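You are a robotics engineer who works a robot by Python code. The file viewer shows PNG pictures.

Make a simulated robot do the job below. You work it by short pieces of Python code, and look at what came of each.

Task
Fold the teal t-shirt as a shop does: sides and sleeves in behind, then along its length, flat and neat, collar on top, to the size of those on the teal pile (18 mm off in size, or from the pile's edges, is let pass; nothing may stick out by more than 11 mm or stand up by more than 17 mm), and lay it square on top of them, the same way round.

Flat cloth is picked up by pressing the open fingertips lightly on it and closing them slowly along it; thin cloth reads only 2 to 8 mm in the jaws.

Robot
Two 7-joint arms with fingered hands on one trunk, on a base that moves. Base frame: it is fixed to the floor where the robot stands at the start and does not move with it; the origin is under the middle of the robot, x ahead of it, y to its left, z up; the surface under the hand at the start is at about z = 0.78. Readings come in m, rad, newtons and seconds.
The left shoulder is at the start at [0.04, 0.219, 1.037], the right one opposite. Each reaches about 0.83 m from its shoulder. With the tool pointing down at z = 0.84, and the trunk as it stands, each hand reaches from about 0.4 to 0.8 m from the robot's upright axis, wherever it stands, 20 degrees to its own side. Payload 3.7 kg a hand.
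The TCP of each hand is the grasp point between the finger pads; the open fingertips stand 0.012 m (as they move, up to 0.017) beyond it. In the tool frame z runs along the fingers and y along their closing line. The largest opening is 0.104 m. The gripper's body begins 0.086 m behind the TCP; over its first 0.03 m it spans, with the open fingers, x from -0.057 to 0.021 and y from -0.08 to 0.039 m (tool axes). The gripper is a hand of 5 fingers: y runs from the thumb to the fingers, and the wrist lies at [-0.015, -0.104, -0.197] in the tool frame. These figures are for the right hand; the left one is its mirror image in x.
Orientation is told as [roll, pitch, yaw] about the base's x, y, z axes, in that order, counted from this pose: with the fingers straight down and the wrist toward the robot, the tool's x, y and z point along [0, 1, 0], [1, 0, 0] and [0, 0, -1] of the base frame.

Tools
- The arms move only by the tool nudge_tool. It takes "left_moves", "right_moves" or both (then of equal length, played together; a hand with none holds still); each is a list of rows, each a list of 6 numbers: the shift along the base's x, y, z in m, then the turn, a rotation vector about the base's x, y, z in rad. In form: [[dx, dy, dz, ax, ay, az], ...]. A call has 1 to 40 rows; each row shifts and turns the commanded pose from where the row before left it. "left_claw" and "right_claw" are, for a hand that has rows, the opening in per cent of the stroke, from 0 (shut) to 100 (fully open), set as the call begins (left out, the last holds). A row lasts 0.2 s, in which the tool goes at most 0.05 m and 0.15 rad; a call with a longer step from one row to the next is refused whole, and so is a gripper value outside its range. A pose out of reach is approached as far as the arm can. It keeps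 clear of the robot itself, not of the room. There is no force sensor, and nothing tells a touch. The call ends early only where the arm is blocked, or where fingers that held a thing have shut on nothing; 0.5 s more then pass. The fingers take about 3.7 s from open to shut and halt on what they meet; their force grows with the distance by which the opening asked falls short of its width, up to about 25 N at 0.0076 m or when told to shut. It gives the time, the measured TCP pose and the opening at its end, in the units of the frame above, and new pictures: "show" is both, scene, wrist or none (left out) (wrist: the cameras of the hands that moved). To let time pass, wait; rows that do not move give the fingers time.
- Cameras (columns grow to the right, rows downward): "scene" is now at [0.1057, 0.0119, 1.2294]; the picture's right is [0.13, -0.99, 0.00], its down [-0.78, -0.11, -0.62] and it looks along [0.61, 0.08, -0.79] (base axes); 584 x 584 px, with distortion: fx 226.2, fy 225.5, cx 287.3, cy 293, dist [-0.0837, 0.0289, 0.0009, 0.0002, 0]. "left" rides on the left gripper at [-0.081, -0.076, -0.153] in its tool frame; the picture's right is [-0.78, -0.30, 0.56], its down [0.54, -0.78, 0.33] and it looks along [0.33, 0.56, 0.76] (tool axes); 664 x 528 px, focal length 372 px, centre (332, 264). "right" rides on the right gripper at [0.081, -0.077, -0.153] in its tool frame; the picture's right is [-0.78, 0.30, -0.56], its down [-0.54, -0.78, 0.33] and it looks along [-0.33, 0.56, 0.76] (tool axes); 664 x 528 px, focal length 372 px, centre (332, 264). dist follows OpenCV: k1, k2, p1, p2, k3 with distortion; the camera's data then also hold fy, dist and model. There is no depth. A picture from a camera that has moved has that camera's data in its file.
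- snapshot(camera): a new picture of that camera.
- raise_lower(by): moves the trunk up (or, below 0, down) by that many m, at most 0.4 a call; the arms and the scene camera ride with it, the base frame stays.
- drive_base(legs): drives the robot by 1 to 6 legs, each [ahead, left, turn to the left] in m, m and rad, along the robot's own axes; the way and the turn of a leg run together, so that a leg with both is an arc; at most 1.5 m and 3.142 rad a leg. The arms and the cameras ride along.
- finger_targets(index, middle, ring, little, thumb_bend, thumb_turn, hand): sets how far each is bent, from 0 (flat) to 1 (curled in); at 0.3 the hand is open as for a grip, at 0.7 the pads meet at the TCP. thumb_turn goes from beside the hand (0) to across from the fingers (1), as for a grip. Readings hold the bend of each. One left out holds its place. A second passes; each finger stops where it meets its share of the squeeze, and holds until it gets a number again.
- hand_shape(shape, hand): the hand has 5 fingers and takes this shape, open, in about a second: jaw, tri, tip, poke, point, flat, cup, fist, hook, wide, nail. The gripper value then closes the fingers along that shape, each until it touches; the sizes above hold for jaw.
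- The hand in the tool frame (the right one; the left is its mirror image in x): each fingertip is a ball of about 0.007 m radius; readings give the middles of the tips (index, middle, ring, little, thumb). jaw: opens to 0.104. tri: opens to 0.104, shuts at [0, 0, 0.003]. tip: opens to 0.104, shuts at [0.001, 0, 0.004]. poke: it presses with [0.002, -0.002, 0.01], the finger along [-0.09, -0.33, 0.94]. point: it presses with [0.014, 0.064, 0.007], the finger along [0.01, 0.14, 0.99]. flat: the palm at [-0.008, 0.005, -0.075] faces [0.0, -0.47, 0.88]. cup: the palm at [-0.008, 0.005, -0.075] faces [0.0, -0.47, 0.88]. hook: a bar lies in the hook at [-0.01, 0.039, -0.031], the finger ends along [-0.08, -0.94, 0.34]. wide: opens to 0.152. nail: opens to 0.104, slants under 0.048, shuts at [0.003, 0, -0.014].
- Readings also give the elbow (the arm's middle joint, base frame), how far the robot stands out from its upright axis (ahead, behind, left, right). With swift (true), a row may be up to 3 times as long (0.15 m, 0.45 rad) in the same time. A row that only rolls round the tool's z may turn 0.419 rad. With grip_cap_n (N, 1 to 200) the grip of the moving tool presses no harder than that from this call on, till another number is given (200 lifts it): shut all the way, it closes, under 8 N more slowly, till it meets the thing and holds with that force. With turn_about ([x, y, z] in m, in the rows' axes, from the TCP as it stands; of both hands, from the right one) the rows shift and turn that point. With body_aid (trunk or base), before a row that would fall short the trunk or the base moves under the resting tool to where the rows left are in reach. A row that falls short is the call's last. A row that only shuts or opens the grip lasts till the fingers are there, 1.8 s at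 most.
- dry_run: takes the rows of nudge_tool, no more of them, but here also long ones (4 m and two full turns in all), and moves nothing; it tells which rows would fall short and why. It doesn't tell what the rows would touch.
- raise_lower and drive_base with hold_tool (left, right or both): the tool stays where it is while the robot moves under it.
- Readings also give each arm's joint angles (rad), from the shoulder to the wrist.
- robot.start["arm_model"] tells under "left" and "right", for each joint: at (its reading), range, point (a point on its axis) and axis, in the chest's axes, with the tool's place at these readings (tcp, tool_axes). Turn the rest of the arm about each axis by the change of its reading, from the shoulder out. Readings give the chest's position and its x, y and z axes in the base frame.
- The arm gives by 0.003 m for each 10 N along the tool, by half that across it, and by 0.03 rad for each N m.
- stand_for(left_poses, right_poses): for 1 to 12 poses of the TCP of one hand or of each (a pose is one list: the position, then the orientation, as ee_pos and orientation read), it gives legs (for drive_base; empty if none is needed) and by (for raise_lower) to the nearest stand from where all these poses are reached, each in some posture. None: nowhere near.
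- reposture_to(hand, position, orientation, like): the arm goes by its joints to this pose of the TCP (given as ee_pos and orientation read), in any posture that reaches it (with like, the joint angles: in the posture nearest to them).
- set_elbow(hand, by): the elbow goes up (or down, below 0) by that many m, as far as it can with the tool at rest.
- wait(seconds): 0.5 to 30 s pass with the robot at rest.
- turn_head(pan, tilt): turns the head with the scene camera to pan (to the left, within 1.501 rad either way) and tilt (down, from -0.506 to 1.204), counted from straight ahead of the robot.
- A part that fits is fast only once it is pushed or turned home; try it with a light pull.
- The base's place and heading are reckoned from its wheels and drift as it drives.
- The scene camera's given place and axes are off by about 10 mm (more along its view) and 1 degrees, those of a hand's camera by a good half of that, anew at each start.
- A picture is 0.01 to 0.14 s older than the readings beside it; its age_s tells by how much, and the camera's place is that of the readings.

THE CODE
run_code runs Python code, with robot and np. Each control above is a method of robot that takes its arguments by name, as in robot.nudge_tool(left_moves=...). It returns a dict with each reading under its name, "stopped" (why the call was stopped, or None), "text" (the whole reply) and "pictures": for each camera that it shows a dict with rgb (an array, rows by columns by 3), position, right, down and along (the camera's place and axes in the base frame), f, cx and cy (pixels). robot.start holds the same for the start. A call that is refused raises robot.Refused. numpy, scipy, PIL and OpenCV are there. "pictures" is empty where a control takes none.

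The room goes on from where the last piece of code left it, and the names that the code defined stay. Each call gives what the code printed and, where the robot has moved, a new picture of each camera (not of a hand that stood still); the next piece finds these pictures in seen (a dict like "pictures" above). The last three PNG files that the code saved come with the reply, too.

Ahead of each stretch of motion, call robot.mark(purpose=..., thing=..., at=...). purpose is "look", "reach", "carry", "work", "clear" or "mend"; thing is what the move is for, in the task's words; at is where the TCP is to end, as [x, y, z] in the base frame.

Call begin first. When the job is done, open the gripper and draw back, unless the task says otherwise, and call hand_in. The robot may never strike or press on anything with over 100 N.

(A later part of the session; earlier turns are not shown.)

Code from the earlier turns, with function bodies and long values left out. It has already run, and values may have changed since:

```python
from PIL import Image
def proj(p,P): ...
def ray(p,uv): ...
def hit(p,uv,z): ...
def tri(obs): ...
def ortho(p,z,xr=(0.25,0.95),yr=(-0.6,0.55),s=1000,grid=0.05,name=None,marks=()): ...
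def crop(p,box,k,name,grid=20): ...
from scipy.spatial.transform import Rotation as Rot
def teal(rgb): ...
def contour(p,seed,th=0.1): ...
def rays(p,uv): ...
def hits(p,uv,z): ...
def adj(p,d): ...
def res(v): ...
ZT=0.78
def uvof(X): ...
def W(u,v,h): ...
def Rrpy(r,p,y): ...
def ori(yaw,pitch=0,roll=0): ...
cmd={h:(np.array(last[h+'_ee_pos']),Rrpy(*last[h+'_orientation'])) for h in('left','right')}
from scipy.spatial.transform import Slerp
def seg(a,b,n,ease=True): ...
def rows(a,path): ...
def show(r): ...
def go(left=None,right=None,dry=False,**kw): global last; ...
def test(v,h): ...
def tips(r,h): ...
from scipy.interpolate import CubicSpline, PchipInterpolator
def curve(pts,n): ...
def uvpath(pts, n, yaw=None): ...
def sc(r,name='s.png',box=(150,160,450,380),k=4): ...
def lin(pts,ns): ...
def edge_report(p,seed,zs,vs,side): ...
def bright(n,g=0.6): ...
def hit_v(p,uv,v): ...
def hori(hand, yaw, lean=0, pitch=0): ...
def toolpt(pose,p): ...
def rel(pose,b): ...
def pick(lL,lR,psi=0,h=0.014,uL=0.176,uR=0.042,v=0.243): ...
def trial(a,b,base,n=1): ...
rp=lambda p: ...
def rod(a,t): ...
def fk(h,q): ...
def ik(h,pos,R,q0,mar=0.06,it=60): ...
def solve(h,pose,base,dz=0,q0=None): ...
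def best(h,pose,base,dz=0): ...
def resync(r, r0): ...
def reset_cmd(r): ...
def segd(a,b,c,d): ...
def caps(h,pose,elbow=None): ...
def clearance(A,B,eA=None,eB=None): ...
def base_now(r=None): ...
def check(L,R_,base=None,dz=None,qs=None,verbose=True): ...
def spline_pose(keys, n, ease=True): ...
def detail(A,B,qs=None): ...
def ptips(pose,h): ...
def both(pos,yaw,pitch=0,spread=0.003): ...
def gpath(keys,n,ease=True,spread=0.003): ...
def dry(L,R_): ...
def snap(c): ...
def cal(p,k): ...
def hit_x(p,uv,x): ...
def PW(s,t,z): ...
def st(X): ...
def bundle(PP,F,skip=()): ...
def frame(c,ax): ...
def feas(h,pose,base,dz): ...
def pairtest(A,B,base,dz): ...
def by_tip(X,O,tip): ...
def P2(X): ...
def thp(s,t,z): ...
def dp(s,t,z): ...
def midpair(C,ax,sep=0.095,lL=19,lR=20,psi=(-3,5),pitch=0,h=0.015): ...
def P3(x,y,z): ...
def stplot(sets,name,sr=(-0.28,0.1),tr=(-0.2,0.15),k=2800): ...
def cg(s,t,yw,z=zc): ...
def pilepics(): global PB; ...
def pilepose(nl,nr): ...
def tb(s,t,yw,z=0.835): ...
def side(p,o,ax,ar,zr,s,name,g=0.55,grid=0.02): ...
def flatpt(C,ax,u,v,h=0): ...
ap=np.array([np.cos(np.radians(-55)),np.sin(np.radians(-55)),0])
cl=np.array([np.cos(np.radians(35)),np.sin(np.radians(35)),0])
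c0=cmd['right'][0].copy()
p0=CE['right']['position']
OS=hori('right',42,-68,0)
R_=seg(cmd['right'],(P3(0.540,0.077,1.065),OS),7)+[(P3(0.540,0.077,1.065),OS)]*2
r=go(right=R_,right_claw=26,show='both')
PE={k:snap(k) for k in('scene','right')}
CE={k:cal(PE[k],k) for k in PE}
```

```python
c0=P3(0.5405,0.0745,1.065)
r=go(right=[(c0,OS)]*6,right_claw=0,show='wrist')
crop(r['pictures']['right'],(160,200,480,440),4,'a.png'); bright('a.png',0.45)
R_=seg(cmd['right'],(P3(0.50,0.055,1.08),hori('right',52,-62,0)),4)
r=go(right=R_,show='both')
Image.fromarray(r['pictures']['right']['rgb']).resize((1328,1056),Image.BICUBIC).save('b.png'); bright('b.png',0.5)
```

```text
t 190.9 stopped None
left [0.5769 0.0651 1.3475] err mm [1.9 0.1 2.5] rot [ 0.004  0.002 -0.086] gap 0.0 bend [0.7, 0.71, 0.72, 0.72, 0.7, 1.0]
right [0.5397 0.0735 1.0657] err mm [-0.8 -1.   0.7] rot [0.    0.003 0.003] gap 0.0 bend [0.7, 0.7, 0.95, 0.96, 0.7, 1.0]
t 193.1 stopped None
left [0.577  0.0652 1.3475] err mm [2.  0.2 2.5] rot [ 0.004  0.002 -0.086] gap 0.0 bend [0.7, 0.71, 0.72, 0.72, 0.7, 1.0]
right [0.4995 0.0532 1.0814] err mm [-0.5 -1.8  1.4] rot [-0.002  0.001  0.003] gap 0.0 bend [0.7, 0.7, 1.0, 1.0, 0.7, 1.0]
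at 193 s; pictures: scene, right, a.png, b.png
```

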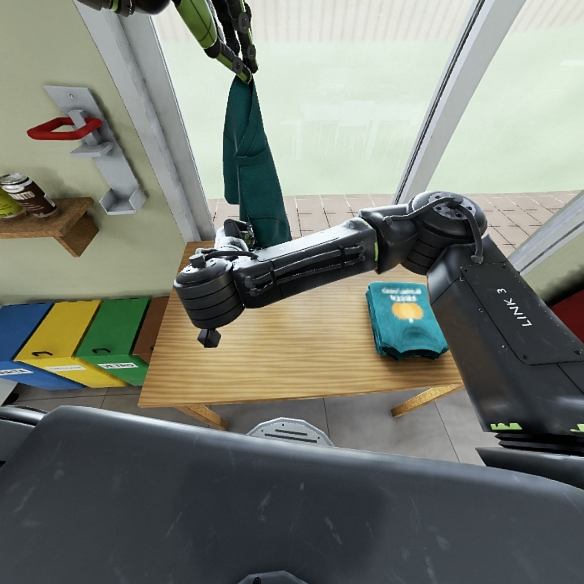

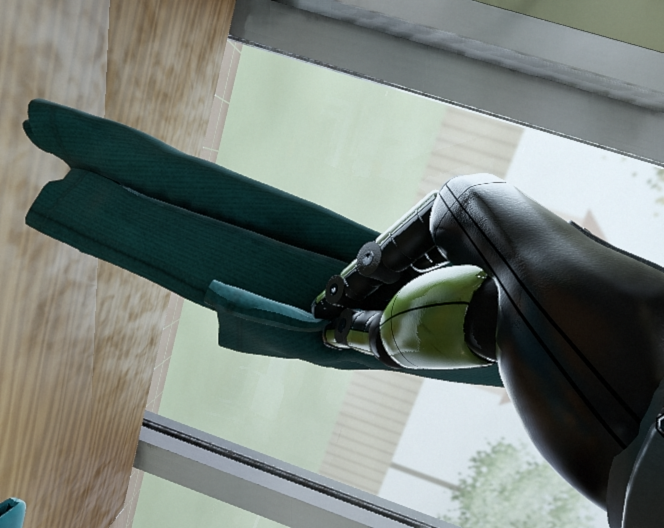

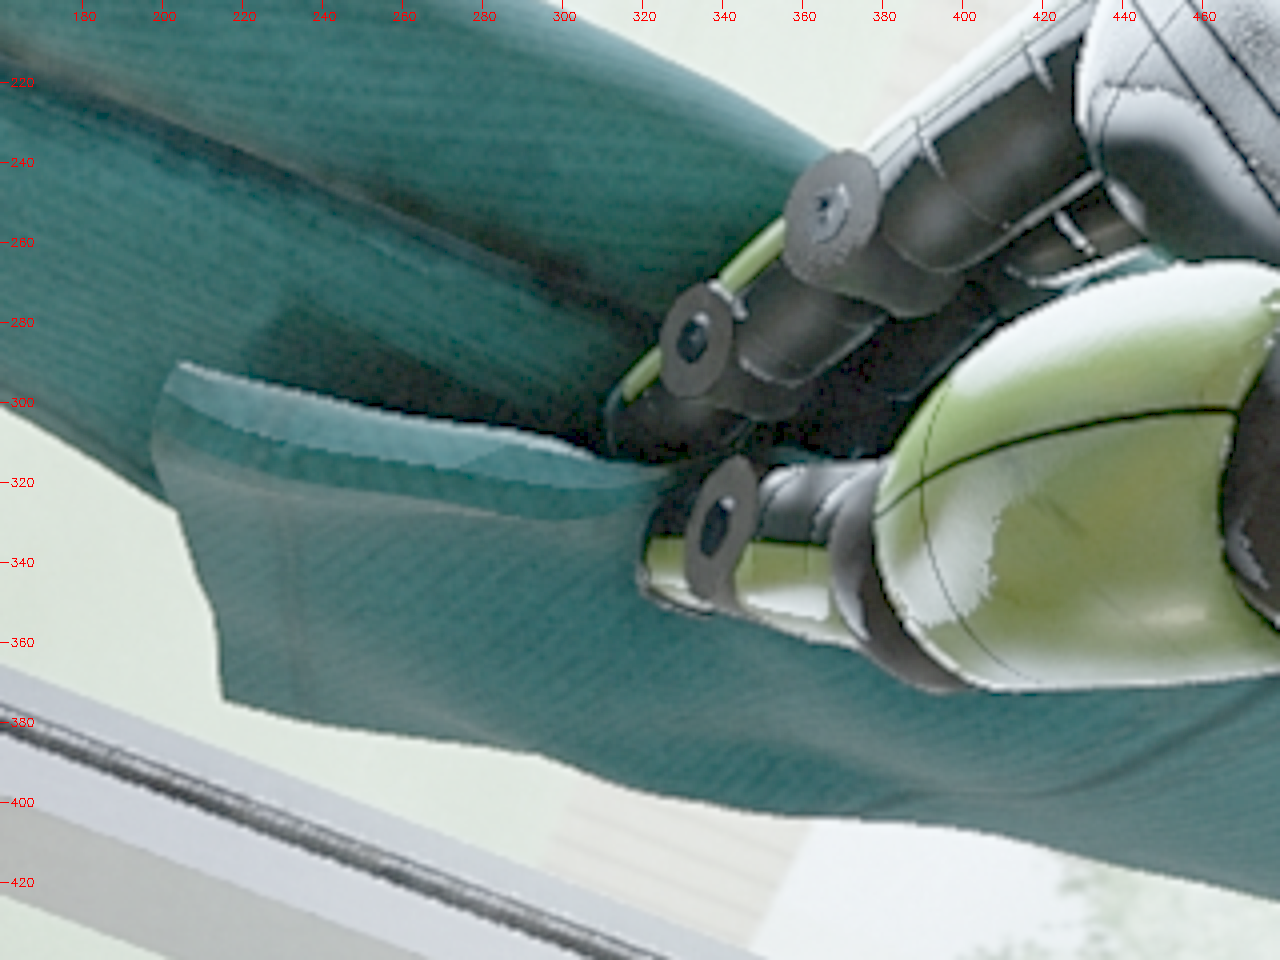

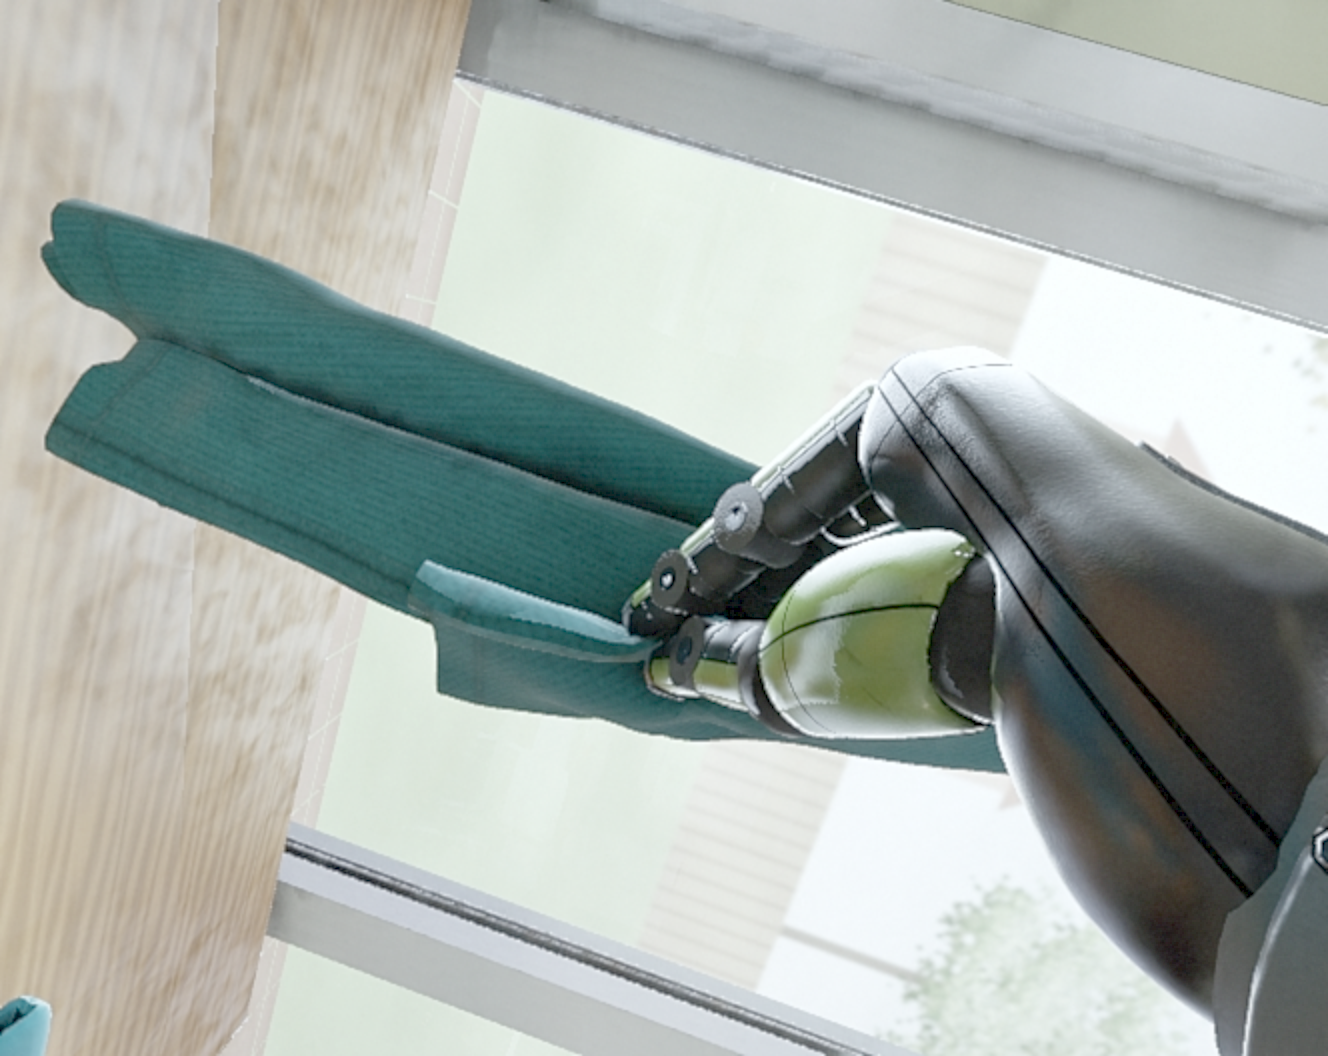

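```python
C2=(0.62,0.105); AX=33
def relv(az,el,l=0.276): a,e=np.radians([az,el]); return l*np.array([np.cos(a)*np.cos(e),np.sin(a)*np.cos(e),np.sin(e)])
Lend=flatpt(C2,AX,0.052,0.02,0.53); print(Lend)
L=seg(cmd['left'],(Lend,hori('left',-52,0,-40)),16)
tt=np.arange(1,17)/16; tt=0.5*tt+0.5*(3*tt*tt-2*tt**3)
sl=Slerp([0,1],Rot.concatenate([cmd['right'][1],hori('right',92,-25,0)]))
R_=[(l[0]+relv(189+24*s,-73.6+58.6*s),sl(min(s,1))) for l,s in zip(L,tt)]
print(R_[0][0],cmd['right'][0],R_[-1][0]); check(L,R_); print(dry(L,R_))
```

```text
[ 0.78751625 -0.05747632  1.31      ]
[0.49628711 0.04540366 1.08206471] [0.5   0.055 1.08 ] [ 0.56393043 -0.20267466  1.23856594]
[(28, 0, 172), (30, 0, 170), (11, 0, 167), (3, 0, 166), (0, 0, 167), (0, 0, 167), (0, 0, 162), (0, 0, 157), (0, 0, 152), (0, 0, 149), (0, 0, 149), (0, 0, 151), (0, 0, 154), (0, 0, 159), (0, 0, 163), (0, 0, 167)]
left hand would fall short: row 16 (row 16: the arm is stretched; short by 0.006 m and 0.0 rad; the last pose is in reach with the trunk moved by 0.05 m; with body_aid the robot looks for a place from which the rows are
at 196 s; pictures: scene
```

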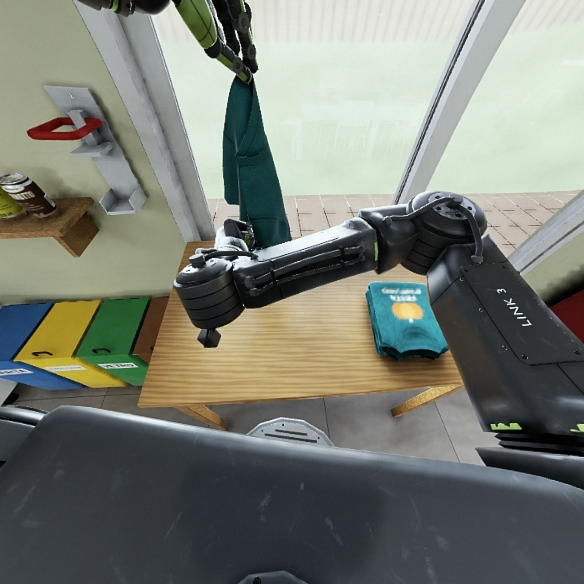

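```python
cmd['left']=(np.array([0.578,0.065,1.3465]),hori('left',-40,0,-40))
Lend=P3(0.765,-0.052,1.31)
L=seg(cmd['left'],(Lend,hori('left',-48,0,-40)),16)
R_=[(l[0]+relv(187+26*s,-73.6+58.6*s),sl(min(s,1))) for l,s in zip(L,tt)]
print(dry(L,R_))
robot.mark(purpose='mend',thing='teal t-shirt: spread it by neck and sleeve',at=[float(x) for x in R_[-1][0]])
r=go(left=L,right=R_,show='both')
PE={k:snap(k) for k in('scene','right','left')}; CE={k:cal(PE[k],k) for k in PE}
crop(PE['scene'],(200,80,480,360),4,'c.png',20); bright('c.png')
```

```text
every row is in reach
t 204.0 stopped None
left [ 0.7646 -0.052   1.3113] err mm [-0.4 -0.   1.3] rot [0.002 0.001 0.007] gap 0.0 bend [0.7, 0.71, 0.72, 0.72, 0.7, 1.0]
right [ 0.5411 -0.199   1.2395] err mm [-0.3 -1.8  0.9] rot [ 0.    -0.004 -0.002] gap 0.0 bend [0.7, 0.7, 1.0, 1.0, 0.7, 1.0]
at 205 s; pictures: scene, right, left, c.png
```

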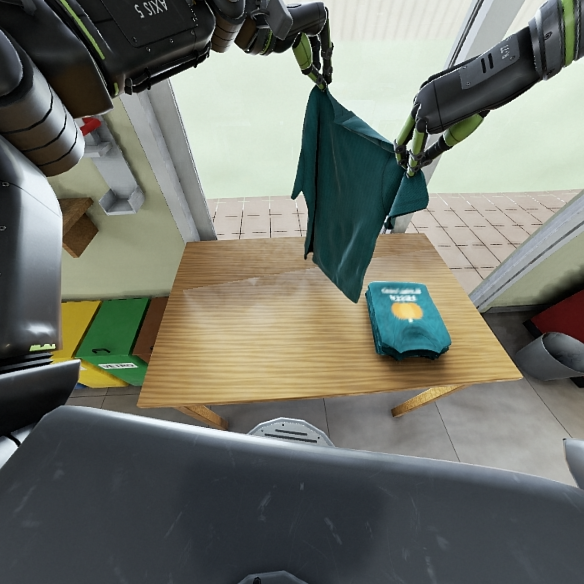

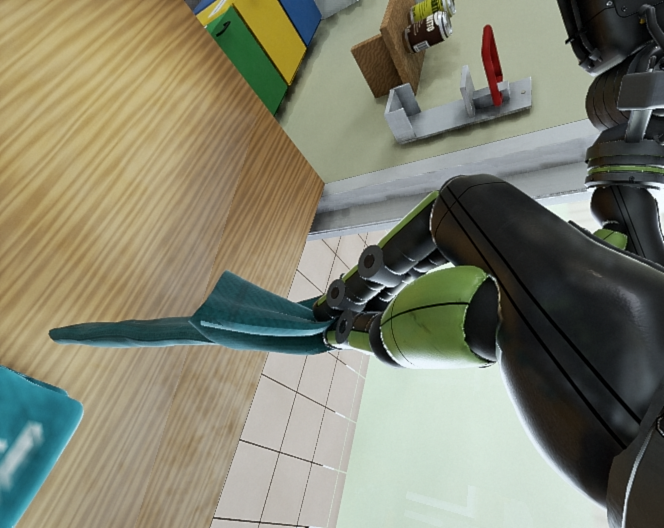

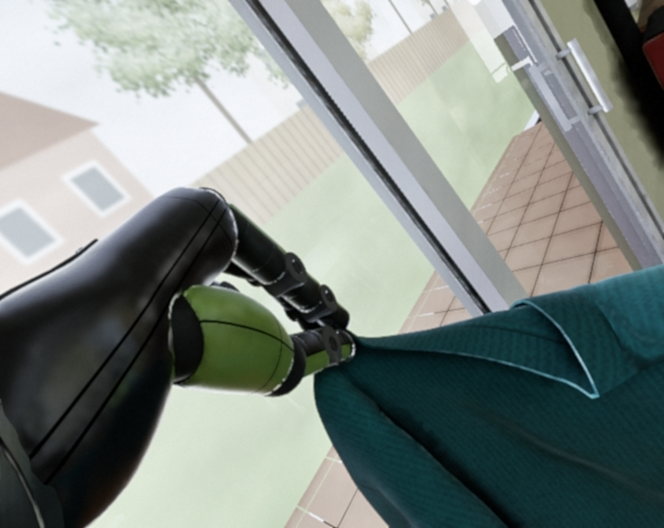

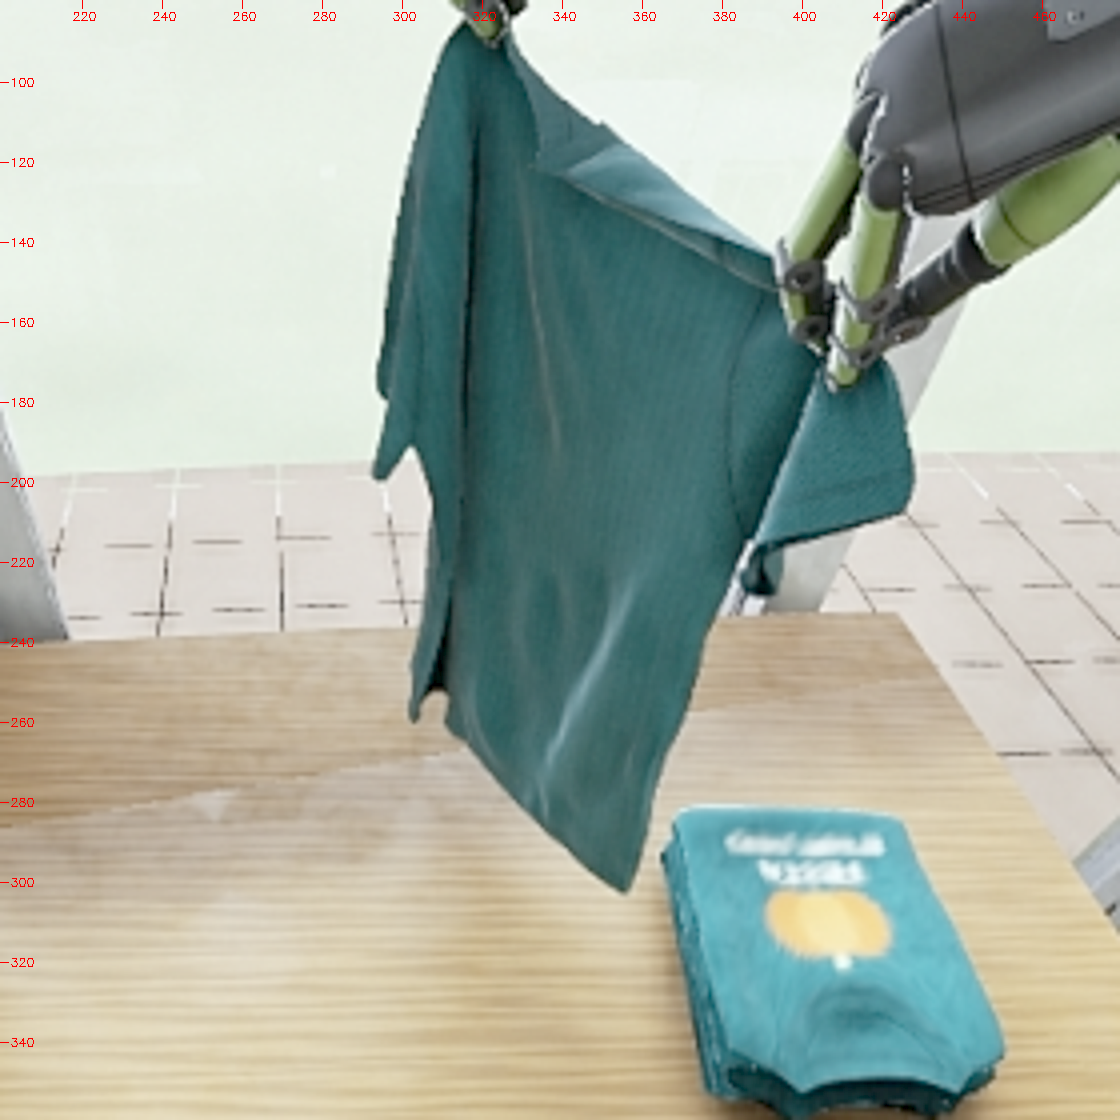

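```python
_,U2,V2=frame(C2,AX); Z_=np.array([0,0,1.])
p00=cmd['left'][0].copy(); p00[2]=ZT
K=np.array([(0,0.53,0),(0.015,0.495,2),(0.06,0.45,8),(0.16,0.375,14),(0.29,0.265,24),(0.395,0.155,42),(0.448,0.09,60)])
def laypose(x,f):
    d,h,al=x; a=np.radians(al); pl=p00+d*V2+h*Z_
    pr=pl-0.2666*U2+0.0714*(-np.sin(a)*V2-np.cos(a)*Z_)
    return (pl,hori('left',-48-22*f,0,-40-5*f)),(pr,hori('right',92+10*f,-25+12*f,15*f))
def kpath(K,n):
    K=np.array(K,float); d=np.r_[0,np.cumsum(np.linalg.norm(np.diff(K[:,:2],axis=0),axis=1)+1e-6)]
    t=np.arange(1,n+1)/n; t=0.5*t+0.5*(3*t*t-2*t**3); return PchipInterpolator(d,K)(t*d[-1]),t
X,t_=kpath(K,22); PPs=[laypose(x,f) for x,f in zip(X,t_)]; L=[p[0] for p in PPs]; R_=[p[1] for p in PPs]
print(L[-1][0],R_[-1][0]); check(L,R_); print(dry(L,R_))
for n,a,b in(('hemR',(50,333),(356,302)),):
    X_,e=tri([(CE['right'],a),(CE['scene'],b)]); print(n,X_.round(4),np.round(e,4),st(X_))
```

```text
[0.52100171 0.32372441 0.87      ] [0.33108947 0.12666511 0.8343    ]
[(0, 0, 156), (0, 0, 158), (0, 0, 162), (0, 0, 165), (0, 0, 169), (0, 0, 173), (0, 0, 176), (0, 0, 180), (0, 0, 184), (0, 0, 188), (0, 0, 192), (0, 0, 196), (0, 0, 200), (0, 0, 201), (0, 0, 200), (0, 0, 199), (0, 0, 199), (0, 0, 198), (0, 0, 198), (0, 0, 198), (0, 0, 198), (0, 0, 199)]
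every row is in reach
hemR [ 0.557 -0.197  0.855] [0.0025 0.0025] [-0.08427487  0.14384097]
at 208 s; pictures: scene
```

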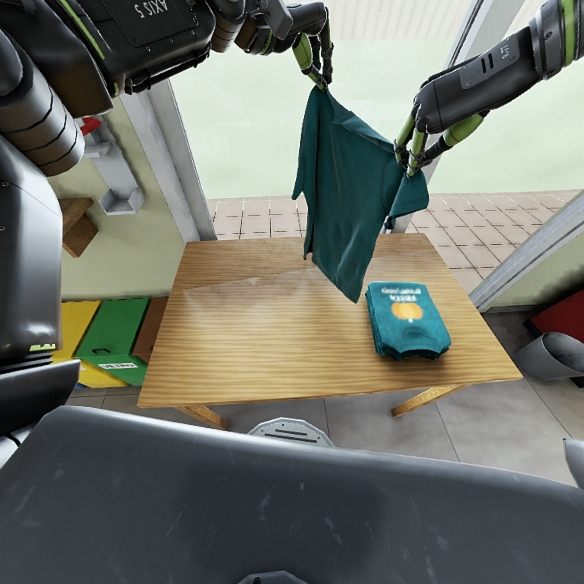

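```python
robot.mark(purpose='mend',thing='teal t-shirt: lay it flat, face up, to fold it anew',at=[float(x) for x in L[-1][0]])
r=go(left=L,right=R_,show='both')
PE={k:snap(k) for k in('scene','right','left')}; CE={k:cal(PE[k],k) for k in PE}
crop(PE['scene'],(120,220,400,420),4,'c.png',20); bright('c.png')
Image.fromarray(PE['right']['rgb']).resize((1328,1056),Image.BICUBIC).save('b.png'); bright('b.png',0.6)
Image.fromarray(PE['left']['rgb']).resize((1328,1056),Image.BICUBIC).save('a.png'); bright('a.png',0.6)
```

```text
t 213.7 stopped None
left [0.5196 0.324  0.8721] err mm [-1.4  0.3  2.1] rot [0.    0.004 0.008] gap 0.0 bend [0.69, 0.71, 0.72, 0.72, 0.7, 1.0]
right [0.3302 0.125  0.8348] err mm [-0.9 -1.7  0.5] rot [ 0.002  0.    -0.   ] gap 0.0 bend [0.7, 0.7, 1.0, 1.0, 0.7, 1.0]
at 214 s; pictures: scene, right, left, c.png, b.png, a.png
```

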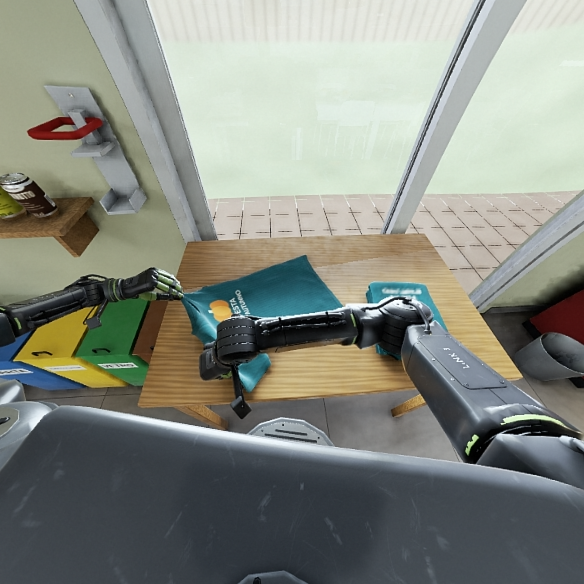

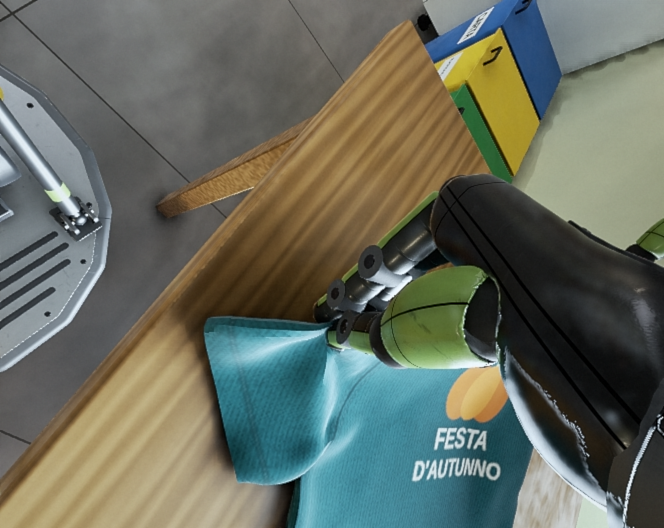

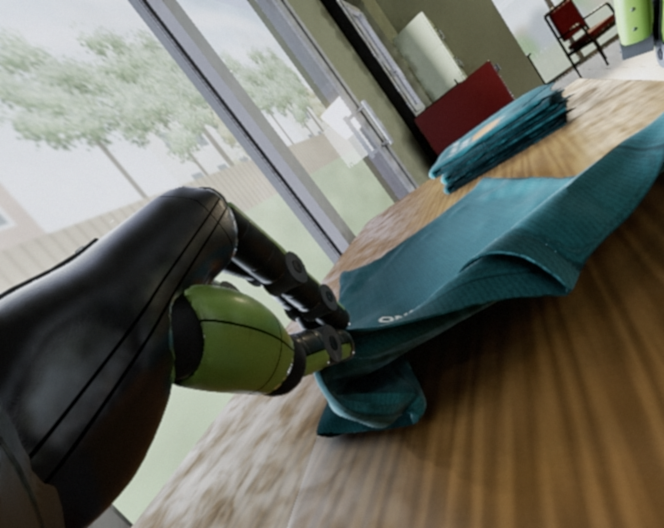

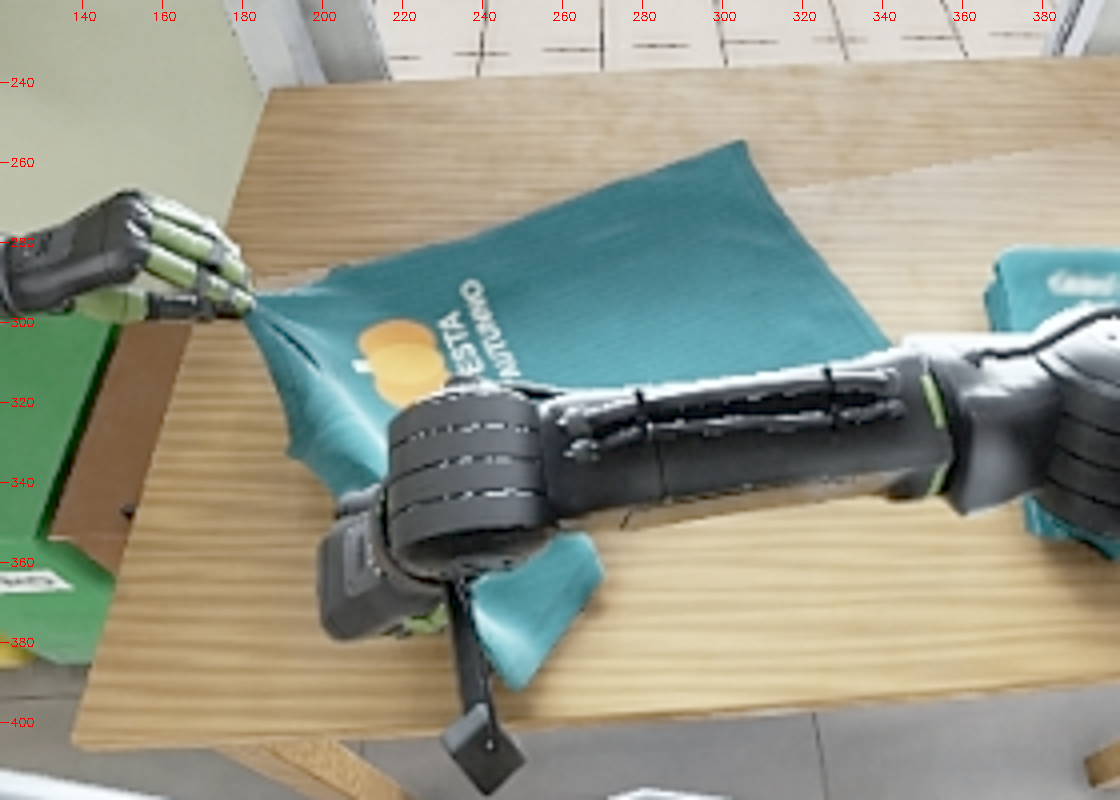

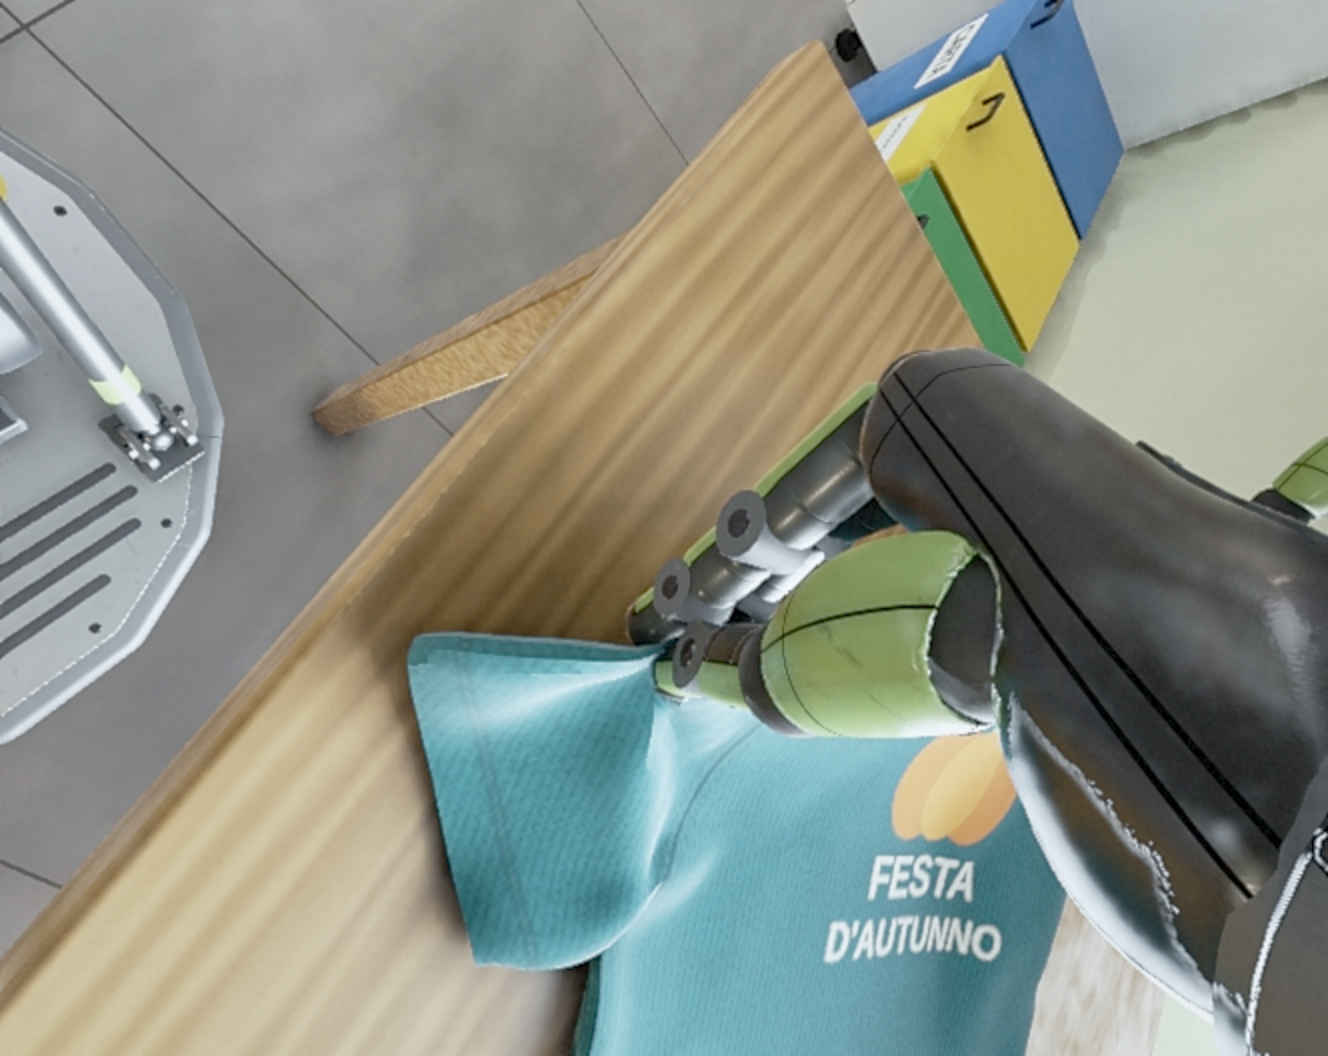

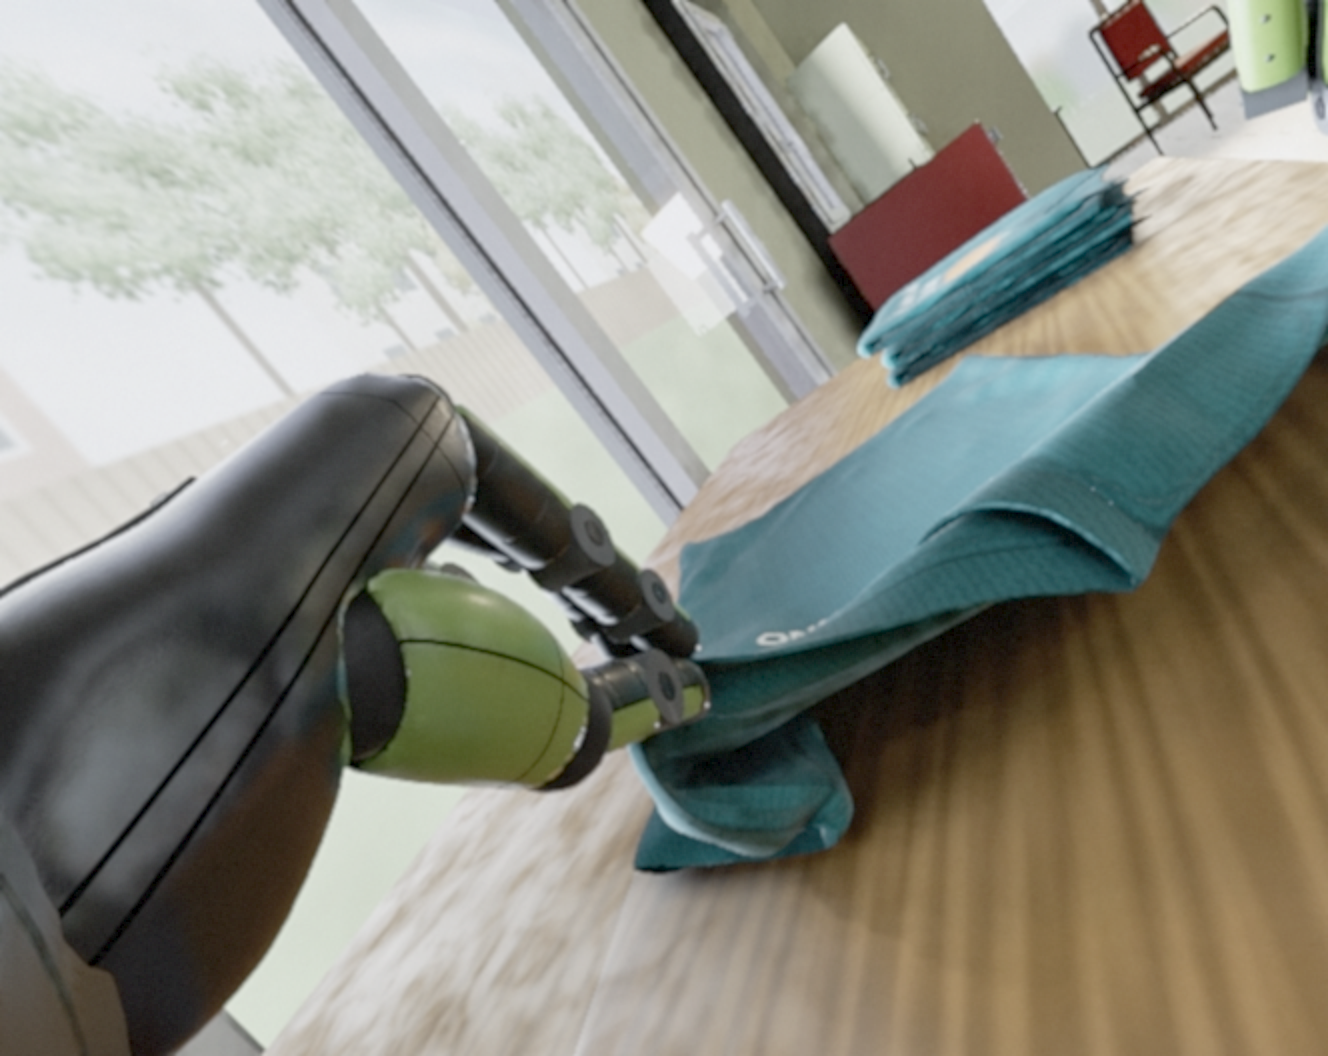

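```python
pl=cmd['left'][0]; pr=cmd['right'][0]
L=seg(cmd['left'],(pl+0.014*V2-0.052*Z_,cmd['left'][1]),4); R_=seg(cmd['right'],(pr+0.010*V2-0.004*U2-0.03*Z_,cmd['right'][1]),4)
r=go(left=L,right=R_)
pl=cmd['left'][0]; pr=cmd['right'][0]
robot.mark(purpose='clear',thing='teal t-shirt',at=[float(x) for x in pl+0.04*V2+0.06*Z_])
L=[(pl+a*V2+b*Z_,cmd['left'][1]) for a,b in((0,0),(0,0),(0.002,0.001),(0.008,0.003),(0.018,0.008),(0.03,0.018),(0.038,0.035),(0.04,0.06))]
R_=[(pr+a*V2+b*Z_,cmd['right'][1]) for a,b in((0,0),(0,0),(0.001,0.001),(0.005,0.005),(0.010,0.012),(0.014,0.025),(0.014,0.045),(0.010,0.07))]
r=go(left=L,right=R_,left_claw=30,right_claw=40,show='both')
crop(r['pictures']['scene'],(120,220,400,420),4,'c.png',20); bright('c.png')
```

```text
t 215.2 stopped None
left [0.5112 0.3352 0.8197] err mm [-2.2 -0.3  1.7] rot [0.    0.004 0.008] gap 0.0 bend [0.69, 0.71, 0.72, 0.72, 0.7, 1.0]
right [0.3209 0.1312 0.8048] err mm [-1.4 -1.7  0.5] rot [-0. -0. -0.] gap 0.0 bend [0.7, 0.7, 1.0, 1.0, 0.7, 1.0]
t 218.2 stopped None
left [0.4902 0.3688 0.879 ] err mm [-1.4 -0.2  1. ] rot [0.002 0.003 0.009] gap 0.0316 bend [0.58, 0.58, 0.59, 0.58, 0.58, 1.0]
right [0.3155 0.1394 0.8754] err mm [-1.3 -1.9  1.1] rot [ 0.002  0.    -0.   ] gap 0.0432 bend [0.54, 0.54, 0.95, 0.96, 0.54, 1.0]
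at 218 s; pictures: scene, right, left, c.png
```

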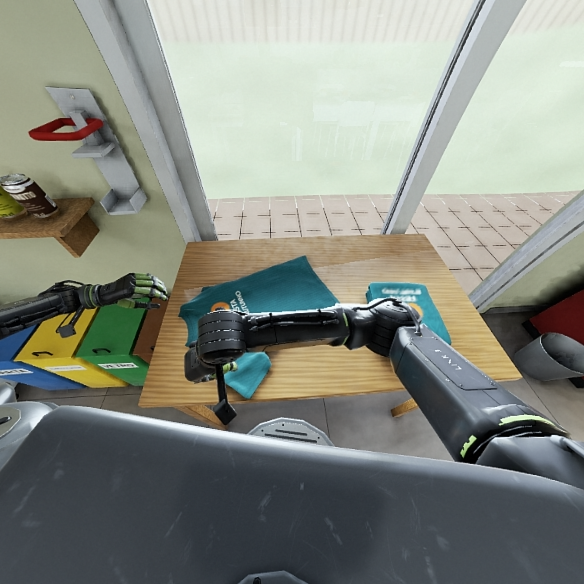

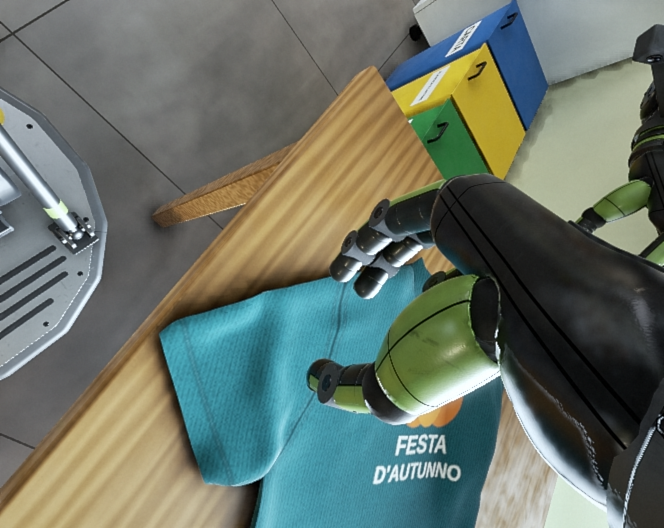

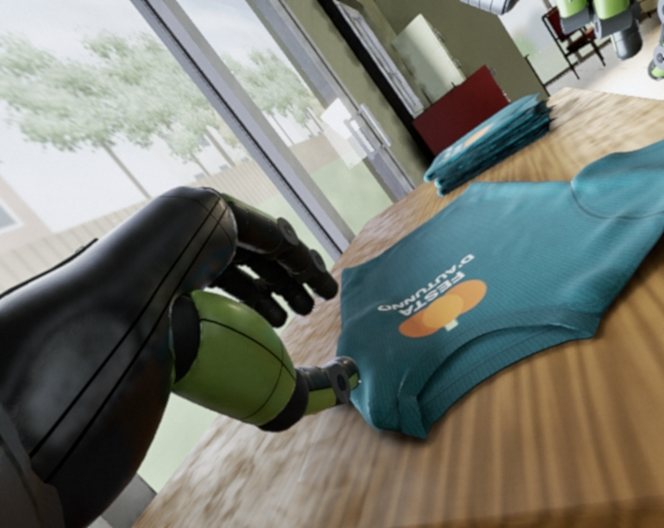

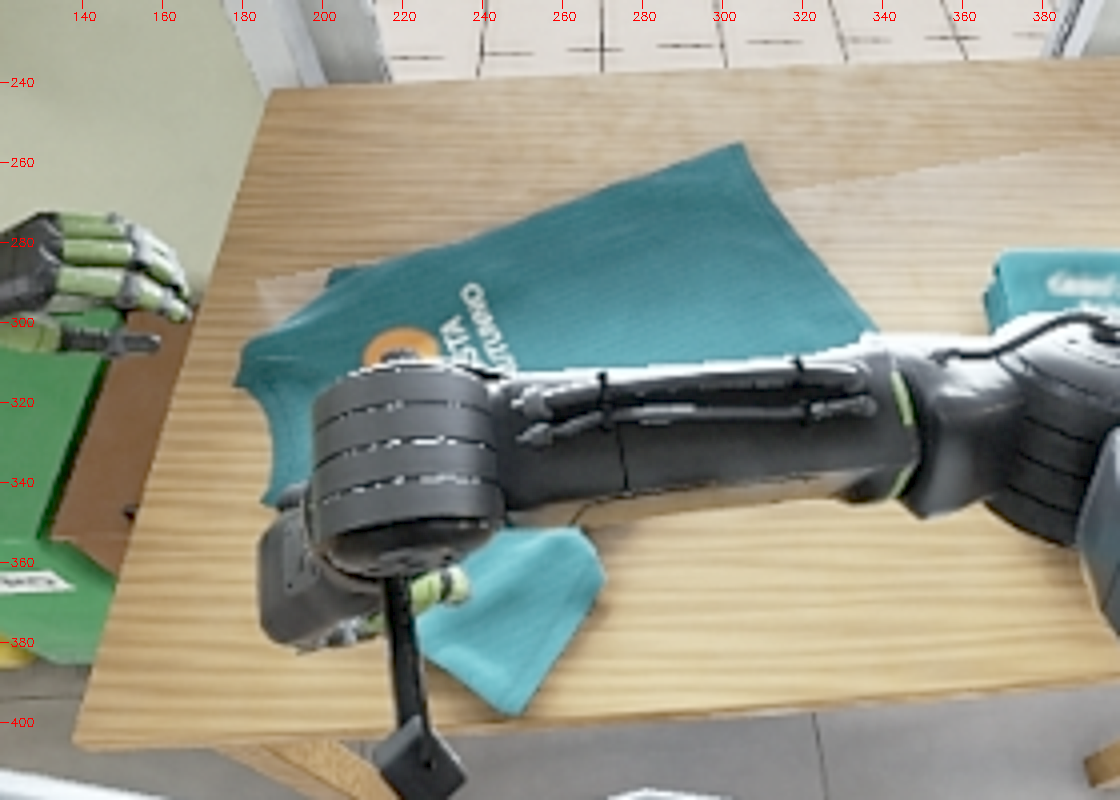

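```python
PF={k:snap(k) for k in('scene','right','left')}; CF={k:cal(PF[k],k) for k in PF}
for n,k,uv in(('neckR','scene',(185,345)),('neckR','left',(595,338)),('neckR','right',(420,258)),('neckL','scene',(178,316)),('neckL','left',(424,439)),('hemR','left',(478,181)),('hemfar','scene',(305,255)),('hemmid','scene',(338,301)),('cuff','right',(160,331)),('cuff','scene',(248,398))):
    print(n,k,hit(CF[k],uv,0.785).round(4))
base,dz=base_now()
for yw in(25,33,40):
    print(yw,int(1000*feas('left',(P3(0.425,0.205,0.79),hori('left',yw,0,0)),base,dz)[1]),int(1000*feas('right',(P3(0.65,-0.14,0.79),hori('right',yw,0,0)),base,dz)[1]))
print(r['left_joint angles'],r['right_joint angles'])
```

```text
neckR scene [0.4131 0.2892 0.785 ]
neckR left [0.4064 0.2908 0.785 ]
neckR right [0.3977 0.2948 0.785 ]
neckL scene [0.5069 0.3467 0.785 ]
neckL left [0.5033 0.3476 0.785 ]
hemR left [ 0.5661 -0.2545  0.785 ]
hemfar scene [ 0.8252 -0.0412  0.785 ]
hemmid scene [ 0.6122 -0.1572  0.785 ]
cuff right [0.2756 0.0903 0.785 ]
cuff scene [0.289  0.0819 0.785 ]
25 0 0
33 0 0
40 0 0
[0.873, 1.316, -1.529, 1.066, 0.117, 1.41, 0.944] [1.054, -0.133, -1.525, 1.871, 0.88, -1.44, -0.01]
at 218 s; pictures: none, as the robot has not moved
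```

```python
robot.mark(purpose='reach',thing='teal t-shirt: right fold line at shoulder and hem',at=[0.40,0.2355,0.79])
r=robot.hand_shape(shape='tri',hand='left'); last=r
L=spline_pose([(0,cmd['left']),(0.5,(P3(0.45,0.31,0.895),hori('left',-22,0,-22))),(1,(P3(0.397,0.237,0.86),hori('left',30,0,0)))],19)
R_=spline_pose([(0,cmd['right']),(0.5,(P3(0.45,-0.02,0.895),hori('right',66,-5,6))),(1,(P3(0.60,-0.135,0.86),hori('right',30,0,0)))],19)
check(L,R_); print(dry(L,R_)); print(max(np.linalg.norm(x[3:]) for x in rows(cmd['left'],L)))
```

```text
[(0, 0, 210), (0, 0, 208), (0, 0, 207), (0, 0, 207), (0, 0, 209), (0, 0, 213), (0, 0, 220), (0, 0, 230), (0, 0, 242), (0, 0, 255), (0, 0, 267), (0, 0, 255), (9, 0, 245), (19, 0, 236), (24, 0, 229), (26, 0, 223), (24, 0, 220), (21, 0, 217), (18, 0, 215)]
left hand would fall short: row 14, 15, 16, 17, 18, 19 (row 14: joint 3, 4 at its end (1 is at the shoulder); short by 0.009 m and 0.087 rad; the last pose is in reach with the trunk moved by -0.3 m; with body_aid the ro
0.12106993255639359
at 219 s; pictures: scene, left
```

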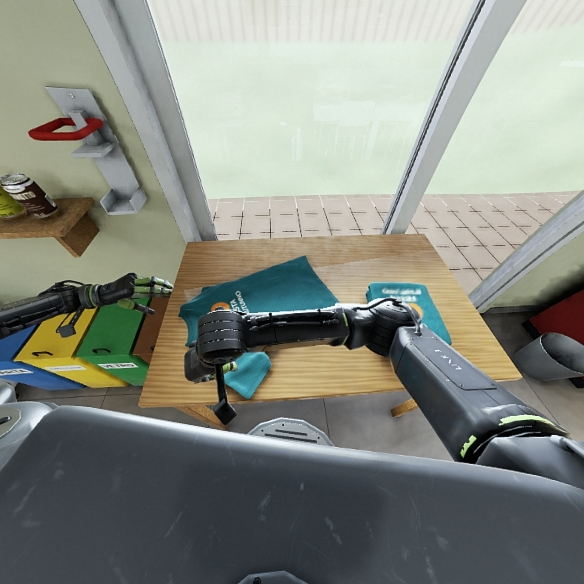

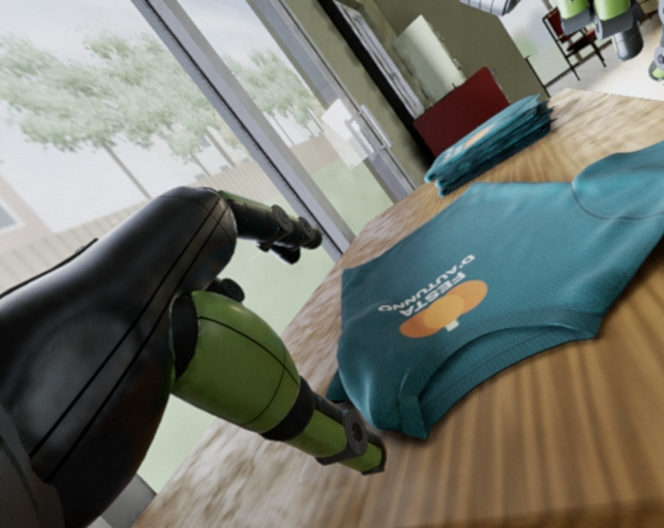

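```python
def pins(C,ax,u,h,pitch=0,lean=(0,0),dyaw=(0,0),vL=0.45,vR=0.03):
    return (flatpt(C,ax,u,vL,h),hori('left',ax+dyaw[0],lean[0],pitch)),(flatpt(C,ax,u,vR,h),hori('right',ax+dyaw[1],lean[1],pitch))
def seqtest(base,dz,C3,ax3):
    Cn=(0.579,0.1046)
    keys=[(cmd['left'],cmd['right']),pins(Cn,30,-0.09,0.07),pins(Cn,30,-0.09,0.01),pins(Cn,26,-0.06,0.15),pins(C3,ax3,-0.14,0.39),pins(C3,ax3,-0.05,0.33),pins(C3,ax3,0.02,0.25),pins(C3,ax3,0.11,0.18),pins(C3,ax3,0,0.1),pins(C3,ax3,-0.09,0.022),pins(C3,ax3,-0.1,0.1),midpair(C3,ax3,h=0.08),midpair(C3,ax3),midpair(C3,ax3,h=0.15),midpair(C3,ax3,h=0.28)]
    L=[];R_=[]
    for a,b in zip(keys[:-1],keys[1:]): L+=seg(a[0],b[0],4,False); R_+=seg(a[1],b[1],4,False)
    o,q=check(L,R_,base,dz,verbose=False); o=np.array(o).reshape(-1,4,3)
    print(base,dz,C3,ax3,'L',o[:,:,0].max(1).tolist(),'R',o[:,:,1].max(1).tolist(),'cl',o[:,:,2].min())
for bx in(0.064,0.02,-0.01):
    for dz in(0.145,0.19,0.05):
        seqtest((bx,-0.025,-2.6),dz,(bx+0.55,0.05),14)
```

```text
(0.064, -0.025, -2.6) 0.145 (0.6140000000000001, 0.05) 14 L [83, 88, 80, 138, 133, 99, 84, 75, 71, 71, 145, 181, 161, 101] R [0, 0, 0, 0, 0, 0, 0, 0, 0, 0, 6, 0, 40, 97] cl 16
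code34:24: RuntimeWarning: divide by zero encountered in scalar divide
  dq*=min(1,0.3/np.abs(dq).max()); q=np.clip(q+dq,lo,hi)
(0.064, -0.025, -2.6) 0.19 (0.6140000000000001, 0.05) 14 L [9, 1, 19, 156, 137, 79, 54, 49, 39, 33, 310, 306, 24, 0] R [0, 0, 0, 0, 0, 0, 0, 0, 0, 0, 0, 0, 18, 78] cl 8
(0.064, -0.025, -2.6) 0.05 (0.6140000000000001, 0.05) 14 L [42, 40, 31, 2, 0, 0, 0, 0, 0, 0, 0, 3, 0, 11] R [0, 0, 0, 0, 0, 0, 0, 0, 0, 0, 0, 0, 0, 0] cl 7
(0.02, -0.025, -2.6) 0.145 (0.5700000000000001, 0.05) 14 L [38, 0, 20, 180, 161, 99, 58, 53, 42, 34, 321, 318, 337, 356] R [0, 0, 0, 0, 0, 0, 0, 0, 0, 0, 6, 0, 40, 97] cl -8
(0.02, -0.025, -2.6) 0.19 (0.5700000000000001, 0.05) 14 L [20, 0, 17, 156, 137, 79, 54, 49, 39, 33, 310, 306, 24, 0] R [0, 0, 0, 0, 0, 0, 0, 0, 0, 0, 0, 0, 18, 78] cl 8
(0.02, -0.025, -2.6) 0.05 (0.5700000000000001, 0.05) 14 L [7, 5, 0, 0, 0, 0, 0, 0, 0, 0, 104, 130, 115, 82] R [0, 0, 0, 0, 0, 0, 0, 0, 0, 0, 0, 0, 0, 0] cl 16
(-0.01, -0.025, -2.6) 0.145 (0.54, 0.05) 14 L [0, 0, 0, 0, 0, 0, 0, 0, 0, 0, 8, 21, 14, 0] R [0, 0, 0, 0, 0, 0, 0, 0, 0, 0, 6, 0, 40, 97] cl 7
(-0.01, -0.025, -2.6) 0.19 (0.54, 0.05) 14 L [0, 0, 0, 0, 0, 0, 0, 0, 0, 0, 17, 33, 24, 0] R [0, 0, 0, 0, 0, 0, 0, 0, 0, 0, 0, 0, 18, 78] cl 5
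(-0.01, -0.025, -2.6) 0.05 (0.54, 0.05) 14 L [0, 0, 0, 0, 0, 0, 0, 0, 0, 0, 104, 130, 115, 82] R [0, 0, 0, 0, 0, 0, 0, 0, 0, 0, 0, 0, 0, 0] cl 16
at 219 s; pictures: none, as the robot has not moved
```

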